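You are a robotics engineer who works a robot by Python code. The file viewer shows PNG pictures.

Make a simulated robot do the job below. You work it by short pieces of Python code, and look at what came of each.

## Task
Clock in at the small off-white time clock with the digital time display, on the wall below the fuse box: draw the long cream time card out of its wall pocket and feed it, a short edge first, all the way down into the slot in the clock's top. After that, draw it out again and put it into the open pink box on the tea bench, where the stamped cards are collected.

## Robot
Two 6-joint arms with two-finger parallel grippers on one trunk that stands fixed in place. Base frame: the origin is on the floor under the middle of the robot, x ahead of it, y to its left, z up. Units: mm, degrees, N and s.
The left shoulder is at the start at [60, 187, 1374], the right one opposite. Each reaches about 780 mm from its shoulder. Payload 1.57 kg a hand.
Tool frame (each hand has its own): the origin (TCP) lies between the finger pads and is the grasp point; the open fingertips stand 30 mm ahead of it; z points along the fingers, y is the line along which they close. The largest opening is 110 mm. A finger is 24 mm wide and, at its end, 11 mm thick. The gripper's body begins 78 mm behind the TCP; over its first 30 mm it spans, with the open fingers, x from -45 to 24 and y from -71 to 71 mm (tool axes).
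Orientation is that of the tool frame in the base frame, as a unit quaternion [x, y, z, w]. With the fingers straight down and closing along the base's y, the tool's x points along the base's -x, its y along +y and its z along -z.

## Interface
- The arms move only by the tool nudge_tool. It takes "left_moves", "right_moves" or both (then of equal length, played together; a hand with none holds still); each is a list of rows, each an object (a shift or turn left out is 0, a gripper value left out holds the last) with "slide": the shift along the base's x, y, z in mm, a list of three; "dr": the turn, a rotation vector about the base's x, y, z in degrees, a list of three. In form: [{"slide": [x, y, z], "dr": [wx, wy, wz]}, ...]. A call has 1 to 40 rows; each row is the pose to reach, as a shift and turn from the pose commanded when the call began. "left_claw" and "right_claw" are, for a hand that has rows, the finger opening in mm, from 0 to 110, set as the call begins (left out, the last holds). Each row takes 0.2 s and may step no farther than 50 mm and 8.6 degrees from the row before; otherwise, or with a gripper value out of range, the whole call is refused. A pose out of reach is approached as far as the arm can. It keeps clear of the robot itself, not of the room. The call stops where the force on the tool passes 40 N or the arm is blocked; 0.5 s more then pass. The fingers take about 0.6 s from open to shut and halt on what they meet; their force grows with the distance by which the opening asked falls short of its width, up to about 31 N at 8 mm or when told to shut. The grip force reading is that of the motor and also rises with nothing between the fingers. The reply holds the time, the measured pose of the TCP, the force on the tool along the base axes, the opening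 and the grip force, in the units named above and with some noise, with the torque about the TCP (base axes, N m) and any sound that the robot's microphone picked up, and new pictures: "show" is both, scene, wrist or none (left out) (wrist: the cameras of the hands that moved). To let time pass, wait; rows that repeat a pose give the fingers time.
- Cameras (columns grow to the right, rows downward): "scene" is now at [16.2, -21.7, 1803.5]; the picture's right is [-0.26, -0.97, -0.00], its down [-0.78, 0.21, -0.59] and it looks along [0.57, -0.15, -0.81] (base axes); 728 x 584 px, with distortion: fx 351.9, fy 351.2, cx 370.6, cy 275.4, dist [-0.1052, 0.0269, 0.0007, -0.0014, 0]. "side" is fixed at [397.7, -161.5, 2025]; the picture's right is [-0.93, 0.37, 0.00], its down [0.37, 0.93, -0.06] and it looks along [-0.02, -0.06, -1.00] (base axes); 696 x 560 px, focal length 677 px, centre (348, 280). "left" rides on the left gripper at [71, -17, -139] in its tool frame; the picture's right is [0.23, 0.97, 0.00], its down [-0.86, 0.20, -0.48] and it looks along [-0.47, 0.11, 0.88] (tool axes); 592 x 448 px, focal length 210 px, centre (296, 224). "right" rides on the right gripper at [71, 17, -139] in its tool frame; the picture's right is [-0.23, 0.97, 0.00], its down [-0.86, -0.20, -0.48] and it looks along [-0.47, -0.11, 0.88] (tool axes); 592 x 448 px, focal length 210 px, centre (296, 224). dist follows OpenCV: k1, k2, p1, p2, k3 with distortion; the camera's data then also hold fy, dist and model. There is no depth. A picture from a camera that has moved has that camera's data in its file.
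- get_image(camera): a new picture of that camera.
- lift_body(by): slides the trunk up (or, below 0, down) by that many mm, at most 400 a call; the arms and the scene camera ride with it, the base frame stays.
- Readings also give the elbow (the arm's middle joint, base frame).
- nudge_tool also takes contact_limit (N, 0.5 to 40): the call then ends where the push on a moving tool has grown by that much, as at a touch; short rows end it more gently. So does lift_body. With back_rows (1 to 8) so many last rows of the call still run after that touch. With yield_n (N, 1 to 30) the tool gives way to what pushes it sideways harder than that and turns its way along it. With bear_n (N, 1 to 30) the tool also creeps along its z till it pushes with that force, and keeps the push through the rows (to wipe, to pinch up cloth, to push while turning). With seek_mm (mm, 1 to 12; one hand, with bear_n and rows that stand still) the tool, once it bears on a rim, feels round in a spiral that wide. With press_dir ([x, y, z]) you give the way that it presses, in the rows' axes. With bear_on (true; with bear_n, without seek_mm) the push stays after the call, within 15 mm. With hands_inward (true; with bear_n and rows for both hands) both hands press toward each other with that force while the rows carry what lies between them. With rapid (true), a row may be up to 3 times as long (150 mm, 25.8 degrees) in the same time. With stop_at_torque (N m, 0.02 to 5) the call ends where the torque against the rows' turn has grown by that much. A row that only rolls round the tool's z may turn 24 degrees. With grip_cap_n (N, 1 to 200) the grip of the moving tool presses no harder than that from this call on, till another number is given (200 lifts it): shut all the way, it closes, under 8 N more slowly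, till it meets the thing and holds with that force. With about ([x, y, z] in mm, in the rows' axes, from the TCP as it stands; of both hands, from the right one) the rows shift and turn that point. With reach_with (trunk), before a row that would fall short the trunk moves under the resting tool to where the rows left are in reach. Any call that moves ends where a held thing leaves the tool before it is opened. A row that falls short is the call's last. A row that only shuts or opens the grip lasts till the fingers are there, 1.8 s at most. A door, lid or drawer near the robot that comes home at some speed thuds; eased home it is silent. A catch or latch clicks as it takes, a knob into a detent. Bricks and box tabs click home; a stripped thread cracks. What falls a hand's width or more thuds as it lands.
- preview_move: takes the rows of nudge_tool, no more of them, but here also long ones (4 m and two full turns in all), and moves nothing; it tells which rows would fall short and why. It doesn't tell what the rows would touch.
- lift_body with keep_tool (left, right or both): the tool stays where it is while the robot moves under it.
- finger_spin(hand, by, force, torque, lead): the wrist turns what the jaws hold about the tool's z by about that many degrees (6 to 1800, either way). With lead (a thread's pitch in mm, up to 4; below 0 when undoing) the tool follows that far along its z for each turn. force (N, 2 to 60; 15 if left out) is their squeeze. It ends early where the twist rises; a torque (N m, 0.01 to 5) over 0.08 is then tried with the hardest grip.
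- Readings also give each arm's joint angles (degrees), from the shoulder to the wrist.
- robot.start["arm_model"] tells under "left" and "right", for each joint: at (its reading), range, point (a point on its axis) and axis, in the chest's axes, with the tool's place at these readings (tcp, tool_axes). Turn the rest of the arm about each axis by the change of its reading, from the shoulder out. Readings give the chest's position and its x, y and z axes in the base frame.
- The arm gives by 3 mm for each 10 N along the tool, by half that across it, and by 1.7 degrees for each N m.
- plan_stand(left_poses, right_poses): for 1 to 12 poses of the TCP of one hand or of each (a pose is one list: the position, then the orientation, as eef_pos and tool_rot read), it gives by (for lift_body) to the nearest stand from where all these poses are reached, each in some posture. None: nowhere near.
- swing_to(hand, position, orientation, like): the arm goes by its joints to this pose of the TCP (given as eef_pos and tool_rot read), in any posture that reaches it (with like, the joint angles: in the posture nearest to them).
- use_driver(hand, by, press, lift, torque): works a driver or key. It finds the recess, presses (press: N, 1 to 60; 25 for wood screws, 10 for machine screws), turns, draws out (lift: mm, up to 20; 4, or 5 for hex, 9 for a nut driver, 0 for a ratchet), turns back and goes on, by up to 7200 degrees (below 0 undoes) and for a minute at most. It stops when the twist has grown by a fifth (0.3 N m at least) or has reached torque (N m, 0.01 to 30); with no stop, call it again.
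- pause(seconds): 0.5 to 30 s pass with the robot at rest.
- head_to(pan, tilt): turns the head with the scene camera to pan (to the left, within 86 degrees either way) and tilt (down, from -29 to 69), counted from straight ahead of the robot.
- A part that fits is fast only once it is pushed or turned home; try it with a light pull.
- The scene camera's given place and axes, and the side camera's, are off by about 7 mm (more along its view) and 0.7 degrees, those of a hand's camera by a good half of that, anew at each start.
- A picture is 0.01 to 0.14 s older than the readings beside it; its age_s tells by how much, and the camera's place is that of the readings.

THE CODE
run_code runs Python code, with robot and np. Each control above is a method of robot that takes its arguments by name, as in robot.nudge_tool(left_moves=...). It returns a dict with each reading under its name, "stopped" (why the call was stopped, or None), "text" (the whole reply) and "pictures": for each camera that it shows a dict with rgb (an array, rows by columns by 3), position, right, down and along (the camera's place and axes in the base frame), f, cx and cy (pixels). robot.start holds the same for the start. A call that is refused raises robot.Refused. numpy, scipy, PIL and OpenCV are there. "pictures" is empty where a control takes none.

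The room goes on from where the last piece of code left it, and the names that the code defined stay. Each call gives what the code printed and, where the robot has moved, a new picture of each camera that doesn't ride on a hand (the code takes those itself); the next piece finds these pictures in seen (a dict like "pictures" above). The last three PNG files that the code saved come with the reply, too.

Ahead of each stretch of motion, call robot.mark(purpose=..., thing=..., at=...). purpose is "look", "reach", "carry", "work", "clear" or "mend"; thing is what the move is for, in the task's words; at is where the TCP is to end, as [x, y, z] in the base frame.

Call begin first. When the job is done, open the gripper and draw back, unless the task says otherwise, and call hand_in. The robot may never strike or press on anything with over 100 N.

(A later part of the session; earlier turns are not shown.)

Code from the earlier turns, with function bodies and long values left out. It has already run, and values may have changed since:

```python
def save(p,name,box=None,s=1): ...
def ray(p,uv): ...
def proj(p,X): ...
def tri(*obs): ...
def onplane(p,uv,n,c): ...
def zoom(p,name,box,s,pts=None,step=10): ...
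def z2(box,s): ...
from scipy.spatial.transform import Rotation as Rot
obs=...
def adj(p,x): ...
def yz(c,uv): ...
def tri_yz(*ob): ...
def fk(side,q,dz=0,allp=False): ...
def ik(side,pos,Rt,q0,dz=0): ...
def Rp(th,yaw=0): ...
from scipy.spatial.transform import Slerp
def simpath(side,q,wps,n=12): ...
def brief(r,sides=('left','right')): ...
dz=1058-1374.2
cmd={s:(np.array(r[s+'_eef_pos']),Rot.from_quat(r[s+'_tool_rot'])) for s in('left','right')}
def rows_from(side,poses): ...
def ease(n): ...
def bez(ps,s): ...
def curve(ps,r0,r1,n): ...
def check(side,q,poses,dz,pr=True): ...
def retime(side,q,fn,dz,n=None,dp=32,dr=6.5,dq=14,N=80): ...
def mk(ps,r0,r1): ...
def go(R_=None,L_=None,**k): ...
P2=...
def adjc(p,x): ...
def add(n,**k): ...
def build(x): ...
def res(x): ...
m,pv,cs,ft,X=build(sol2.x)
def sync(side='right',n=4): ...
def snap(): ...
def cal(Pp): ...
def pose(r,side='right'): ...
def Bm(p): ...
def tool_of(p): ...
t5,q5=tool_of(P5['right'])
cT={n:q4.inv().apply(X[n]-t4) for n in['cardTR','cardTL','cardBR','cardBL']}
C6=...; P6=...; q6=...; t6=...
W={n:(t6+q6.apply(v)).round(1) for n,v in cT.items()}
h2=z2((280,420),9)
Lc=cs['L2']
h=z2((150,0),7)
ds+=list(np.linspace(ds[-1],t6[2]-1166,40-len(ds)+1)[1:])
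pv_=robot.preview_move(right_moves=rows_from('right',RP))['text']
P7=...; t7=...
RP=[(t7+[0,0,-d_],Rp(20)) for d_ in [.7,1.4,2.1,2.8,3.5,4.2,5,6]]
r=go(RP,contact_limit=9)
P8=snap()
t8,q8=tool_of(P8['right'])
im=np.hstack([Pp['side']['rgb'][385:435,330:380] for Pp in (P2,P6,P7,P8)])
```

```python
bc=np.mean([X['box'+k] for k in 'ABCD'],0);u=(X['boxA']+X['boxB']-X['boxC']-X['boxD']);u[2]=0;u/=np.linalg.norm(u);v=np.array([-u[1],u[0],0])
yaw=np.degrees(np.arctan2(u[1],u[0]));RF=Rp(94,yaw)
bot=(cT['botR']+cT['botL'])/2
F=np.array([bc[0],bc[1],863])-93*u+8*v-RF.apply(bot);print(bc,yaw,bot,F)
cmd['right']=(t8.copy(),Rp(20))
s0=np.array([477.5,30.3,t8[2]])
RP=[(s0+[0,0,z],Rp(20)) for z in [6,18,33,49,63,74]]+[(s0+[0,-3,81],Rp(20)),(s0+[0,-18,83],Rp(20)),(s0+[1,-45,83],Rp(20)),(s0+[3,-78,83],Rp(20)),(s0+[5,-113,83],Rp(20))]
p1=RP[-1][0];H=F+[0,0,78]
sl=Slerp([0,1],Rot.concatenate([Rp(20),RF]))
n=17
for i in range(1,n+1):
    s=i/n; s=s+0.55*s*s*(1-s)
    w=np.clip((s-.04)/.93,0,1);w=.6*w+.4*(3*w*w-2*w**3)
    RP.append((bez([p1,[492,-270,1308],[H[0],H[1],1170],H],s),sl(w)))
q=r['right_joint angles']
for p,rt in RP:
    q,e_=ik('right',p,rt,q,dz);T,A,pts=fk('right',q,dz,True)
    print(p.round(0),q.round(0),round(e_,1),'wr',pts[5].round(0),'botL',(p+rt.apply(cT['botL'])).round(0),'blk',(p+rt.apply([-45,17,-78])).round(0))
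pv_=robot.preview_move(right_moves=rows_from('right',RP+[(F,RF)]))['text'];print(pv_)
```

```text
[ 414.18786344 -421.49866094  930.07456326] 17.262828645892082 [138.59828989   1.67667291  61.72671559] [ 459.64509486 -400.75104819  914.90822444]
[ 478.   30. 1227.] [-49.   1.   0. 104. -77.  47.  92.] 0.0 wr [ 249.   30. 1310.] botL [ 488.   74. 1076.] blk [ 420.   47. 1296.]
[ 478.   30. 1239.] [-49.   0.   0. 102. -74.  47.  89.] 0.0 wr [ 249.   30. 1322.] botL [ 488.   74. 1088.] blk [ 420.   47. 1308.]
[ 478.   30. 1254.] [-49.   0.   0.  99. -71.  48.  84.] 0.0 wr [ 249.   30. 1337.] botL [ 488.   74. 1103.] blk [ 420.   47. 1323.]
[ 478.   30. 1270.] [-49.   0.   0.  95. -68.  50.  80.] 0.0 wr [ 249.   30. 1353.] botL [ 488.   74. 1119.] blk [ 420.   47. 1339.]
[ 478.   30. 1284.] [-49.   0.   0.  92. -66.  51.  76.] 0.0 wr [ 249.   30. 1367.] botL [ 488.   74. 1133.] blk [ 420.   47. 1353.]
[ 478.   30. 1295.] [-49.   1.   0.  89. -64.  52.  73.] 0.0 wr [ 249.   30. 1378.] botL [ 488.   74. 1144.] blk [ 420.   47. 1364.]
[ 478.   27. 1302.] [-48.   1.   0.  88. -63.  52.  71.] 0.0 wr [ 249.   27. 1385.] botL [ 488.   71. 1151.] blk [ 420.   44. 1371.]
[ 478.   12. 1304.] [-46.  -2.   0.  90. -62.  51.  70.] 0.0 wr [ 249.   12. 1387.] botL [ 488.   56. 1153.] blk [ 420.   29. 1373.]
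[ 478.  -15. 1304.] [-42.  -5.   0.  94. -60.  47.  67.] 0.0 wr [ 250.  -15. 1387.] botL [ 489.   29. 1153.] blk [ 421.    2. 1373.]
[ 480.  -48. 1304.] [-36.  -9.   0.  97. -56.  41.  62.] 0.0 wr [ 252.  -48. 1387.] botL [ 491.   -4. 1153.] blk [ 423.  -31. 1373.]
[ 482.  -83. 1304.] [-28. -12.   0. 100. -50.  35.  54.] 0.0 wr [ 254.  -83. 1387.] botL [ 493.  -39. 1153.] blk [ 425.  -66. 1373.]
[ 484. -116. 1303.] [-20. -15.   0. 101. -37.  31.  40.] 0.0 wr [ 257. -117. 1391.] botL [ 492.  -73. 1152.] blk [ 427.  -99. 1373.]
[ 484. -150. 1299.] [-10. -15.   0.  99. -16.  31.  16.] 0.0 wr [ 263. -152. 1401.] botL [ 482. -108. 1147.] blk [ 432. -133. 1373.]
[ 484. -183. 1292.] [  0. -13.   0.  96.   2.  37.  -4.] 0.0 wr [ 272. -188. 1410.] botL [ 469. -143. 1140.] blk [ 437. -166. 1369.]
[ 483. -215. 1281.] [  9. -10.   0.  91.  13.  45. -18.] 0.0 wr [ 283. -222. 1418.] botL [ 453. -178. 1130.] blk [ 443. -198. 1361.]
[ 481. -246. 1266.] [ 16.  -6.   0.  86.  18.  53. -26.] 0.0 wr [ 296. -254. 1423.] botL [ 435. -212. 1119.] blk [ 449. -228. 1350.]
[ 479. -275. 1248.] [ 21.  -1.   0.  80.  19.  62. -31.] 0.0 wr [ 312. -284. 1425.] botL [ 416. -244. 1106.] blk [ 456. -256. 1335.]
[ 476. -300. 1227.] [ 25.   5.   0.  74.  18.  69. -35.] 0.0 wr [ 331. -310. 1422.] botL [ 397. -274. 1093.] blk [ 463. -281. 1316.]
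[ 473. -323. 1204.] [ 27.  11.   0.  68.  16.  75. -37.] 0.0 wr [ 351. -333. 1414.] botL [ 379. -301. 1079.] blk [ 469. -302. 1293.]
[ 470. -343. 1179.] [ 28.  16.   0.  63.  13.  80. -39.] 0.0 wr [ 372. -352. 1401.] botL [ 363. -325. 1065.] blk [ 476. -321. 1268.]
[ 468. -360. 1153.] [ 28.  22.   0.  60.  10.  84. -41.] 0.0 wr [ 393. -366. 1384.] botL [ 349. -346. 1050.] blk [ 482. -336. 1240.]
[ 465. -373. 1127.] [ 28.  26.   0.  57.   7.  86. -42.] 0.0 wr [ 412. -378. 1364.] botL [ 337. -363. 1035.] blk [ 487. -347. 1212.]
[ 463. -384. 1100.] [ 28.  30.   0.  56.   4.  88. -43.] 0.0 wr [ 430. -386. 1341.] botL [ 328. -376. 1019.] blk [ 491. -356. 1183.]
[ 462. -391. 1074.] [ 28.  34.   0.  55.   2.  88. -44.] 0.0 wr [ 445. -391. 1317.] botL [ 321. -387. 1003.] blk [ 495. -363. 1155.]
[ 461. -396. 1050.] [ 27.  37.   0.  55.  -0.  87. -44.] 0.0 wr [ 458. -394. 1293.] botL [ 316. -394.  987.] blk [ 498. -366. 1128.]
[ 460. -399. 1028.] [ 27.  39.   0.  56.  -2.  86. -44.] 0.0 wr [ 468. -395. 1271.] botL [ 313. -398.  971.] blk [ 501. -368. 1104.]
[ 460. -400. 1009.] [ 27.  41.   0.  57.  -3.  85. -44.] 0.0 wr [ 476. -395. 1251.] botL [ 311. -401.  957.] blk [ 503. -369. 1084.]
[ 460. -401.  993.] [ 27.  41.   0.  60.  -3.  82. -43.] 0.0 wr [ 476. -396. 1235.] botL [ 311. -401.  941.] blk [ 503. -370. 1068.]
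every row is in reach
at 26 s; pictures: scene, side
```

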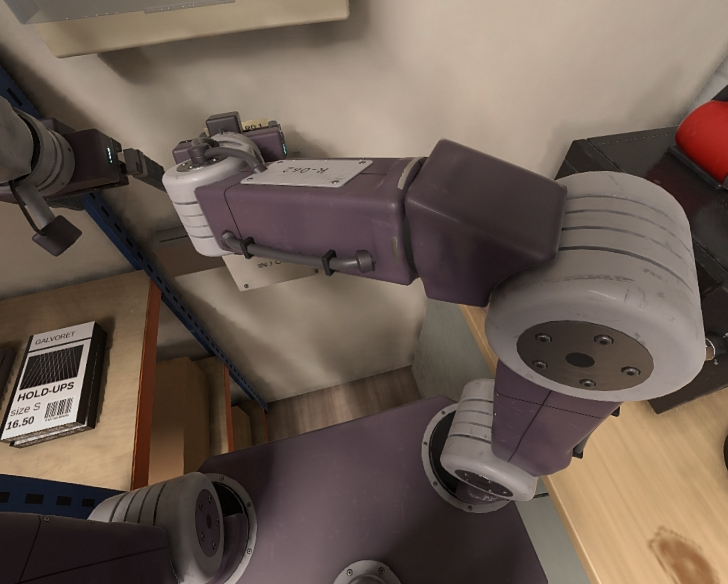

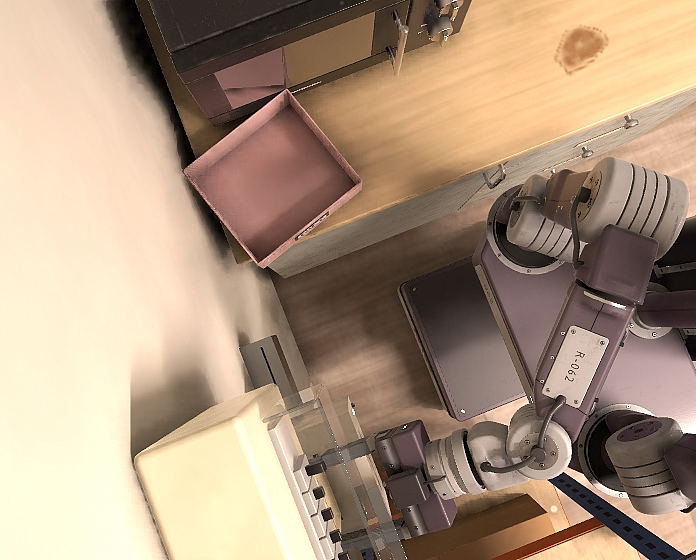

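```python
RF=Rp(95,yaw)
F=np.array([bc[0],bc[1],863])-93*u+8*v-RF.apply(bot)
RP=[(s0+[0,0,z],Rp(20)) for z in [6,18,34,51,66,77]]+[(s0+[0,-3,82],Rp(20)),(s0+[0,-18,83],Rp(20)),(s0+[1,-45,83],Rp(20)),(s0+[2,-78,82],Rp(20)),(s0+[4,-113,82],Rp(20))]
p1=RP[-1][0];H=F+[0,0,78]
sl=Slerp([0,1],Rot.concatenate([Rp(20),RF]))
for i in range(1,n+1):
    s=i/n; s=s+0.55*s*s*(1-s)
    w=np.clip((s-.04)/.93,0,1);w=.6*w+.4*(3*w*w-2*w**3)
    RP.append((bez([p1,[490,-270,1306],[H[0],H[1],1168],H],s),sl(w)))
pv_=robot.preview_move(right_moves=rows_from('right',RP+[(F,RF)]))['text'];print(pv_,F,H)
if pv_.startswith('every row'):
    robot.mark(purpose='carry',thing='time card, out of the slot and to the pink box',at=H.tolist())
    r=go(RP);r9=r
    P9=snap();C9=cal(P9);t9,q9=tool_of(P9['right']);print(t9,np.degrees((q9*RF.inv()).as_rotvec()))
    W={k:t9+q9.apply(x) for k,x in cT.items()}
    zoom(P9['right'],'a.png',(0,0,592,448),2,proj(C9['R'],[W[k] for k in['botR','botL','cardTR','cardTL']]+[X['box'+k] for k in 'ABCD']),step=50)
```

```text
every row is in reach [ 460.48947418 -400.48865414  912.4121899 ] [ 460.48947418 -400.48865414  990.4121899 ]
t 33.0 stopped None chest [0.6, -1.3, 1058.5]
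right [461.0, -400.6, 989.9] [-0.15, 0.988, -0.007, -0.042] F [0.3, 0.5, -0.6] T [0.0, -0.02, -0.01] w 82.9 11.4 q [26.1, 41.5, 0.0, 60.0, -3.5, 81.9, -42.8]
["right joints allow a turn about the tool's z of: [210.0, -130.0]"]
[ 459.6162308  -400.09667973  989.92280112] [-0.0367401  -0.07744898 -0.0600962 ]
at 33 s; pictures: scene, side, a.png
```

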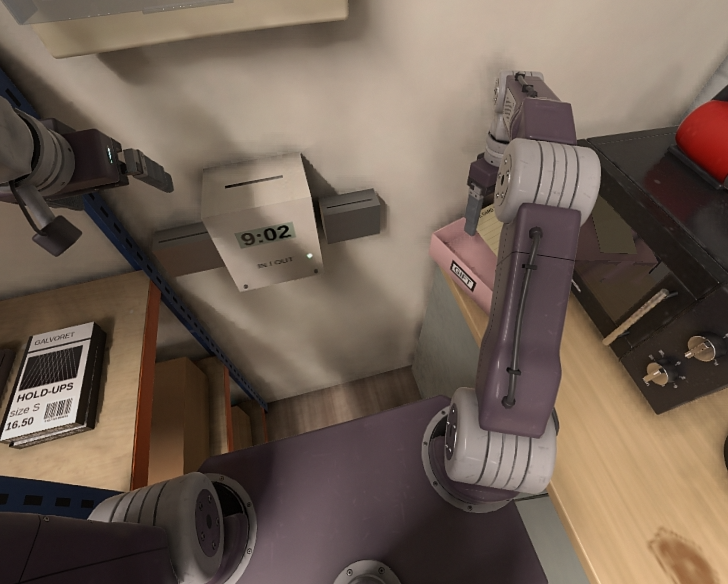

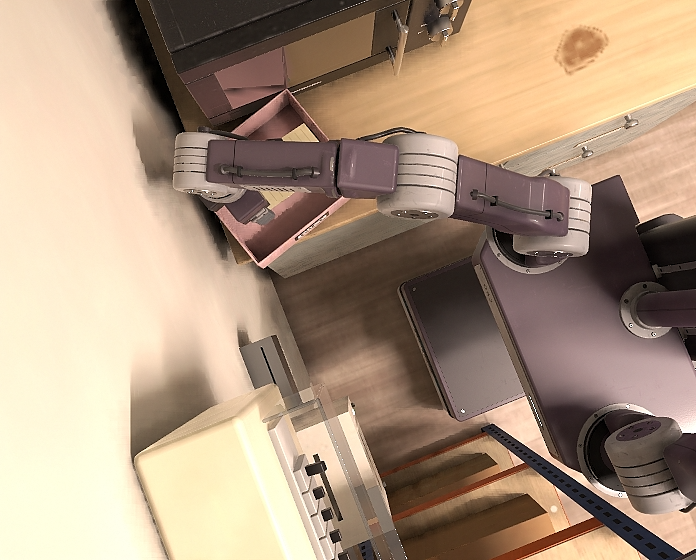

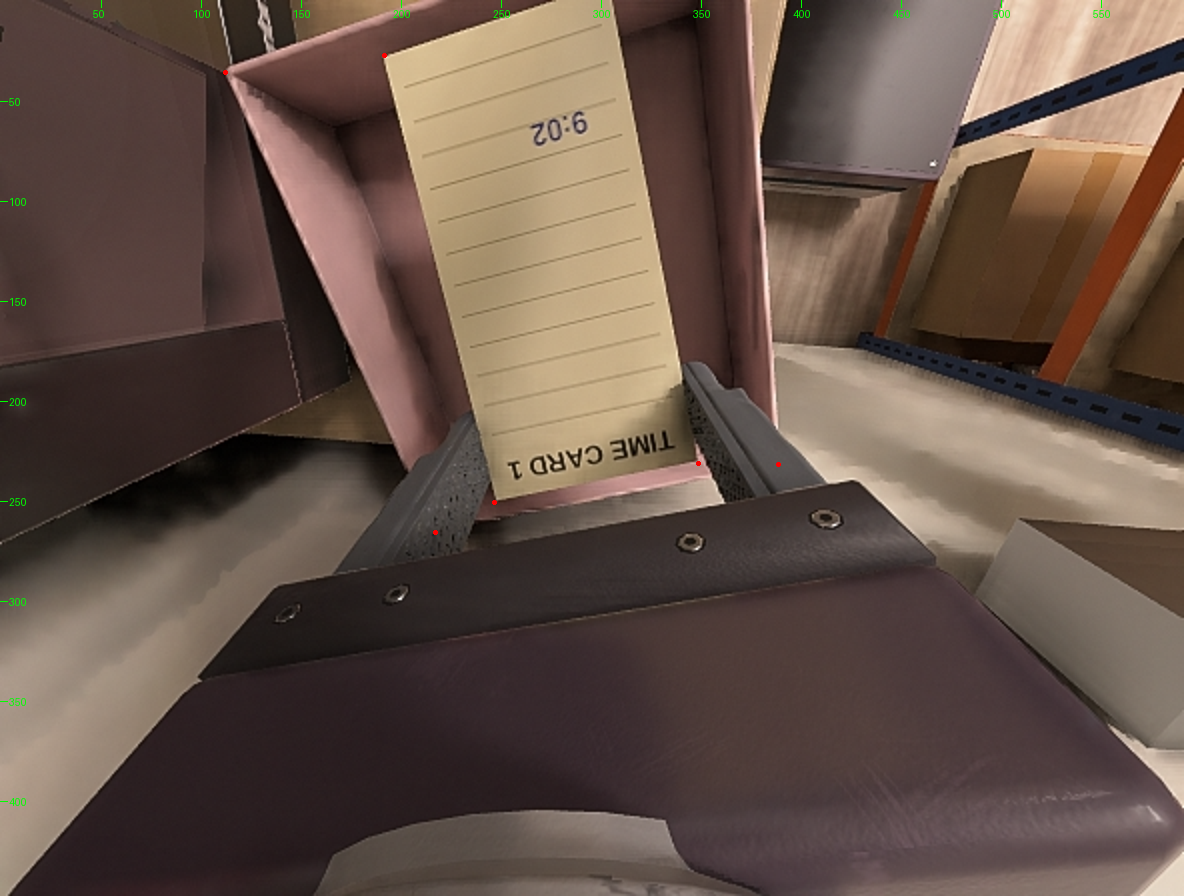

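```python
print(tri((C9['R'],(335/2-.25,127/2-.25)),(cs['D'],obs['boxCi']['D']),(cs['R1'],obs['boxCi']['R1'])))
print(onplane(C9['R'],(335/2-.25,127/2-.25),v,bc@v-95.5),onplane(C9['R'],(335/2-.25,127/2-.25),u,bc@u-105.5),onplane(C9['R'],(694/2-.25,14/2-.25),v,bc@v+95.5),onplane(C9['R'],(694/2-.25,14/2-.25),u,bc@u-105.5))
for k in ['botR','botL','cardTR','cardTL']: print(k,round((W[k]-bc)@u,1),round((W[k]-bc)@v,1),W[k][2].round(1))
print('wrist edge',onplane(cs['D'],(174,140),[0,0,1],1232),onplane(cs['D'],(173,187),[0,0,1],1232))
```

```text
(array([ 342.7, -543.2,  863.9]), [1.7, 1.7, 1.5])
[ 341.11248182 -544.21197737  863.75764259] [ 341.51919087 -543.16382763  865.68205751] [ 284.22588116 -361.87996881  864.24078019] [ 285.28626471 -362.2072847   866.7496147 ]
botR -93.7 -33.1 940.4
botL -93.6 50.6 940.3
cardTR 69.7 -34.9 984.3
cardTL 70.0 49.4 983.9
wrist edge [ 500.61479354 -430.04063393 1232.        ] [ 521.4423208  -378.02410163 1232.        ]
at 33 s; pictures: none, as the robot has not moved
```

```python
cmd['right']=(t9.copy(),RF)
RG=Rp(97.5,yaw)
F=np.array([bc[0],bc[1],864])-93*u+8*v-RG.apply(bot)
RP=curve([t9,F],RF,RG,7)
check('right',r['right_joint angles'],RP,dz)
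robot.mark(purpose='carry',thing='time card into the pink box',at=F.tolist())
r=go(RP)
P10=snap();t10,q10=tool_of(P10['right']);print(t10);save(P10['right'],'a.png',None,2)
if not r['stopped'] and np.linalg.norm(r['right_contact_force'])<4:
    robot.mark(purpose='clear',thing='time card',at=F.tolist())
    r=go([(F,RG)],right_claw=98)
    P11=snap();save(P11['right'],'b.png',None,2)
```

```text
[ 460. -400.  982.] [ 26.  42.   0.  61.  -4.  81. -43.] 0.0 wrist [ 481. -393. 1224.]
[ 460. -400.  970.] [ 26.  43.   0.  62.  -4.  79. -42.] 0.0 wrist [ 483. -393. 1212.]
[ 461. -400.  956.] [ 26.  44.   0.  63.  -4.  77. -42.] 0.0 wrist [ 485. -392. 1198.]
[ 461. -400.  941.] [ 26.  45.   0.  64.  -5.  75. -42.] 0.0 wrist [ 487. -392. 1183.]
[ 462. -400.  927.] [ 25.  47.   0.  65.  -5.  73. -41.] 0.0 wrist [ 490. -391. 1168.]
[ 462. -400.  915.] [ 25.  48.   0.  66.  -5.  72. -41.] 0.0 wrist [ 491. -391. 1156.]
[ 462. -400.  907.] [ 25.  49.   0.  66.  -5.  71. -40.] 0.0 wrist [ 493. -390. 1148.]
t 34.8 stopped None chest [0.7, -1.3, 1058.5]
right [463.0, -401.0, 908.4] [-0.15, 0.986, -0.011, -0.066] F [0.6, -0.3, 0.7] T [-0.03, 0.12, 0.01] w 82.9 11.7 q [25.1, 48.1, 0.0, 66.5, -5.6, 70.9, -40.3]
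["right joints allow a turn about the tool's z of: [210.0, -130.0]"]
[ 461.81972452 -401.31907783  907.71644713]
t 35.3 stopped None chest [0.7, -1.3, 1058.5]
right [464.6, -399.4, 909.0] [-0.15, 0.986, -0.012, -0.066] F [-0.9, 0.1, 0.3] T [0.01, 0.01, 0.0] w 98.2 0.1 q [25.0, 48.2, 0.0, 66.4, -5.6, 71.0, -40.3]
["right joints allow a turn about the tool's z of: [210.0, -130.0]"]
at 35 s; pictures: scene, side, a.png, b.png
```

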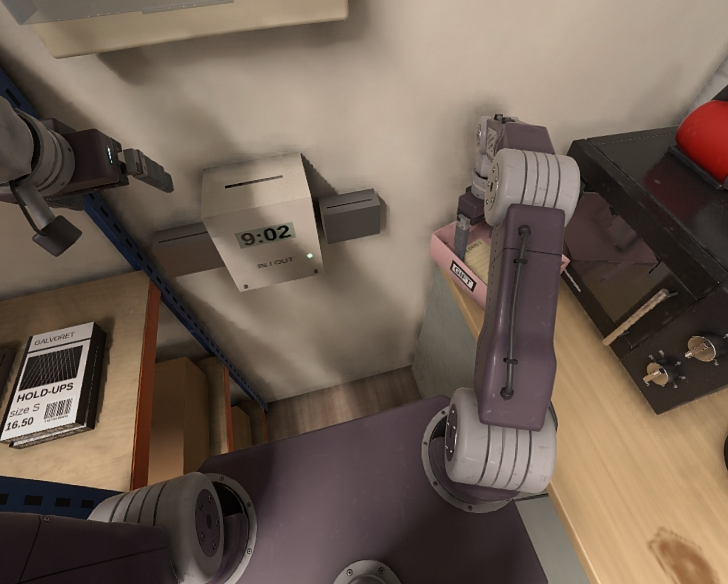

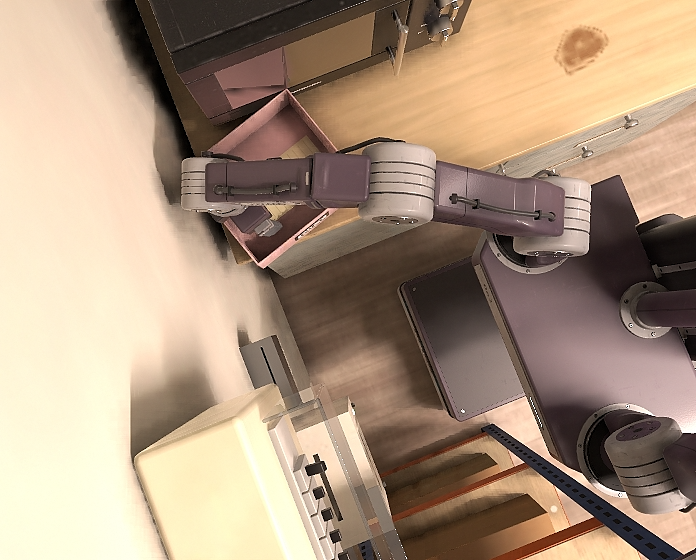

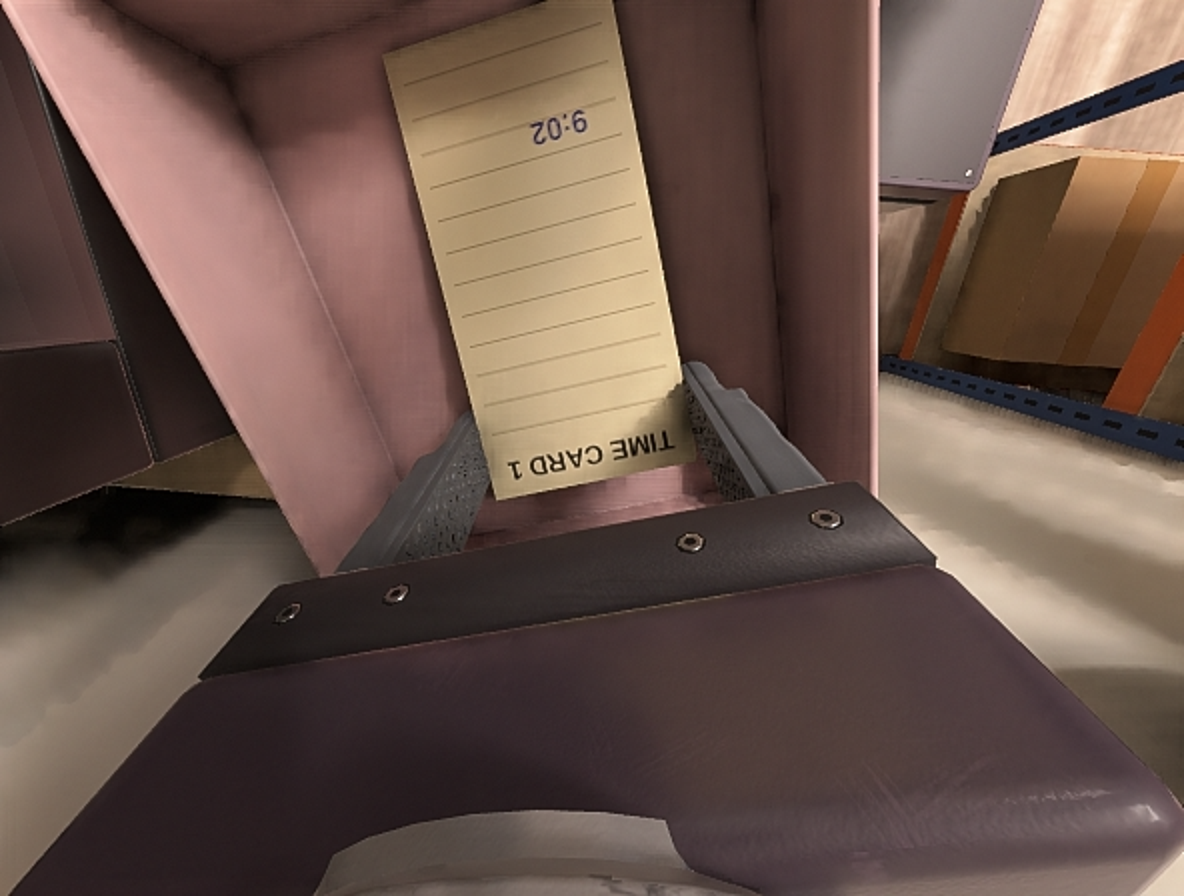

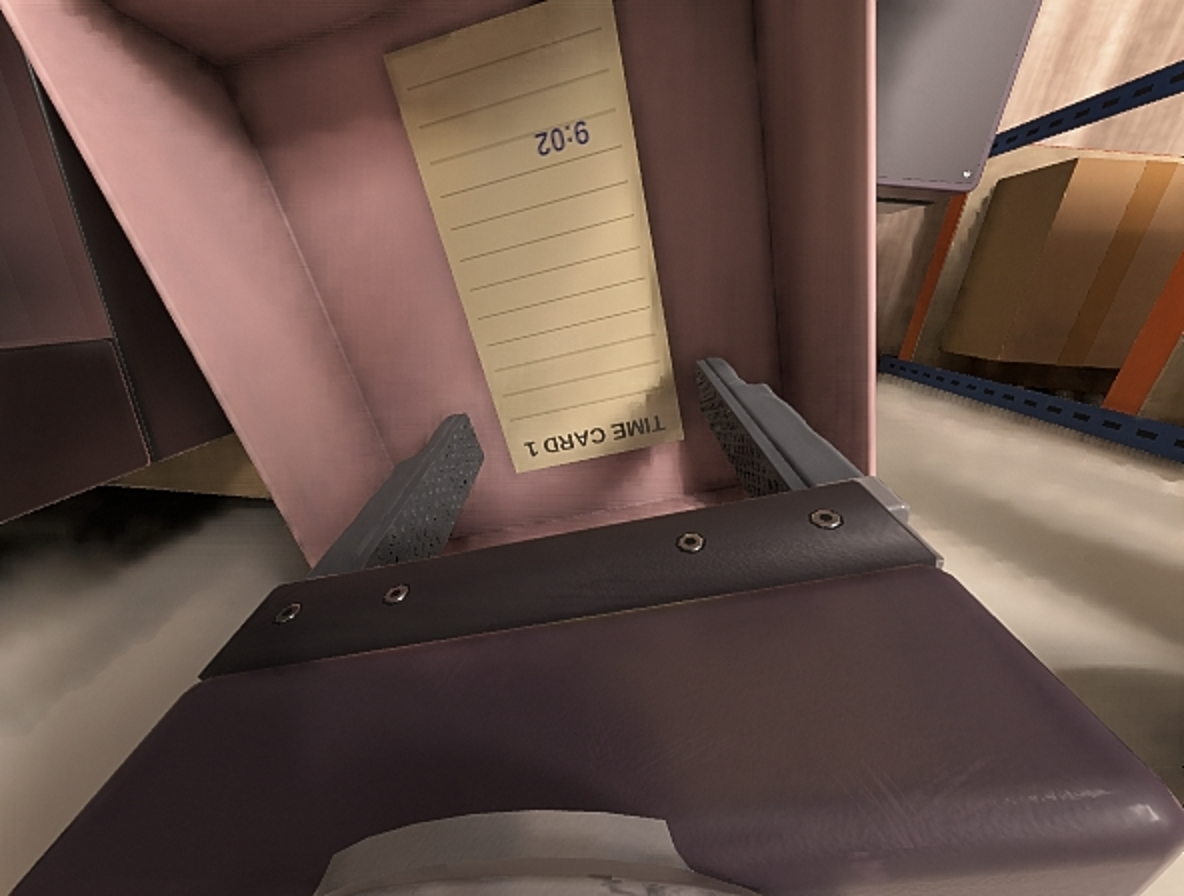

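```python
E=np.array([390,-345,1100.])
RP=curve([F,F+[0,0,130],E],RG,Rp(88,10),9)
pv_=robot.preview_move(right_moves=rows_from('right',RP))['text'];print(pv_)
if pv_.startswith('every row'):
    robot.mark(purpose='clear',thing='time card in the pink box',at=E.tolist())
    r=go(RP)
    P12=snap();C12=cal(P12)
    zoom(P12['right'],'a.png',(0,0,592,448),2,proj(C12['R'],[X['box'+k] for k in 'ABCD']),step=50)
```

```text
every row is in reach
t 37.7 stopped None chest [0.3, -1.1, 1058.5]
right [390.3, -344.4, 1102.5] [-0.087, 0.996, 0.0, 0.018] F [1.0, -0.3, 0.9] T [-0.02, 0.0, -0.03] w 98.2 0.0 q [26.1, 14.9, 0.0, 78.4, 1.0, 85.0, -36.2]
["right joints allow a turn about the tool's z of: [200.0, -130.0]"]
at 38 s; pictures: scene, side, a.png
```

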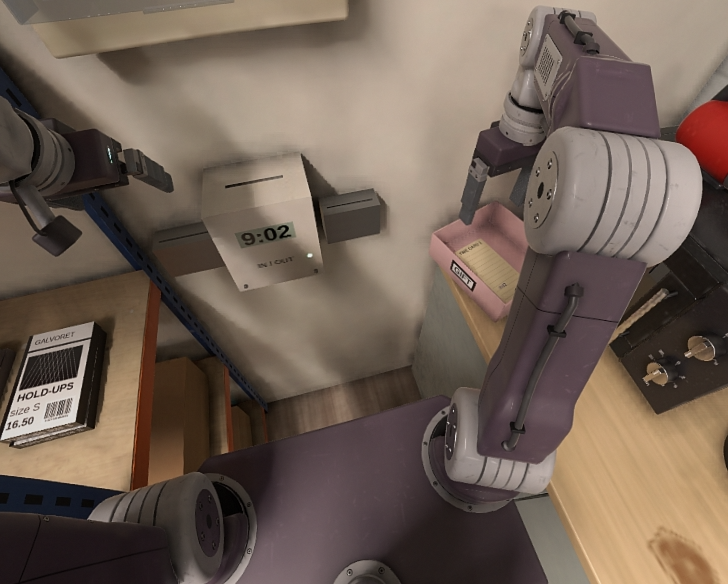

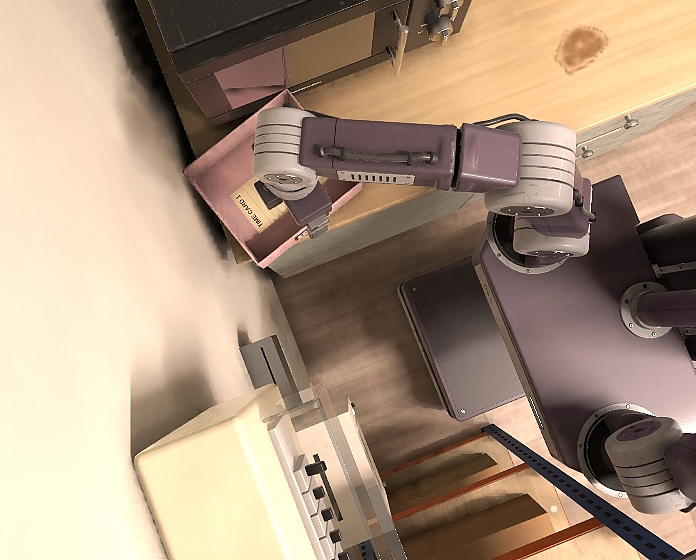

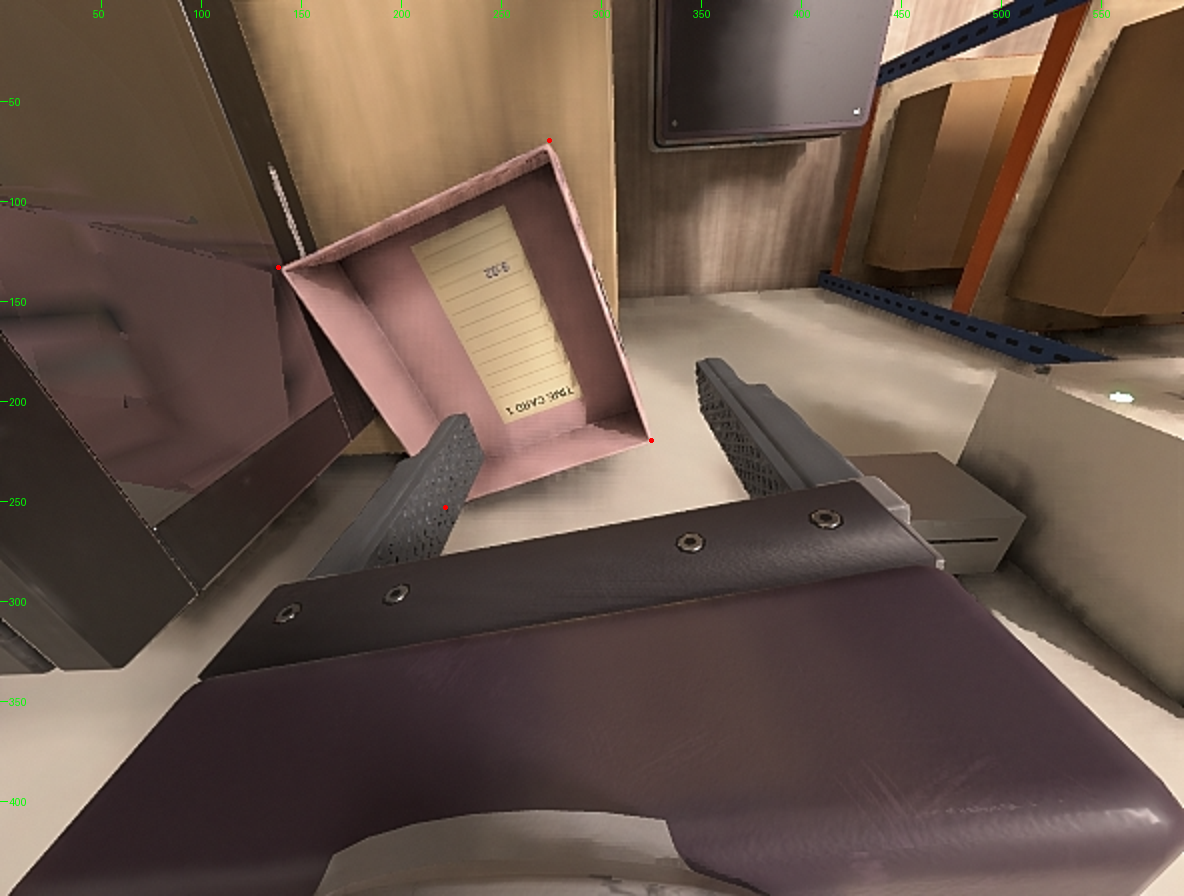

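Request:
hand_in()

```text
Handed in.
```

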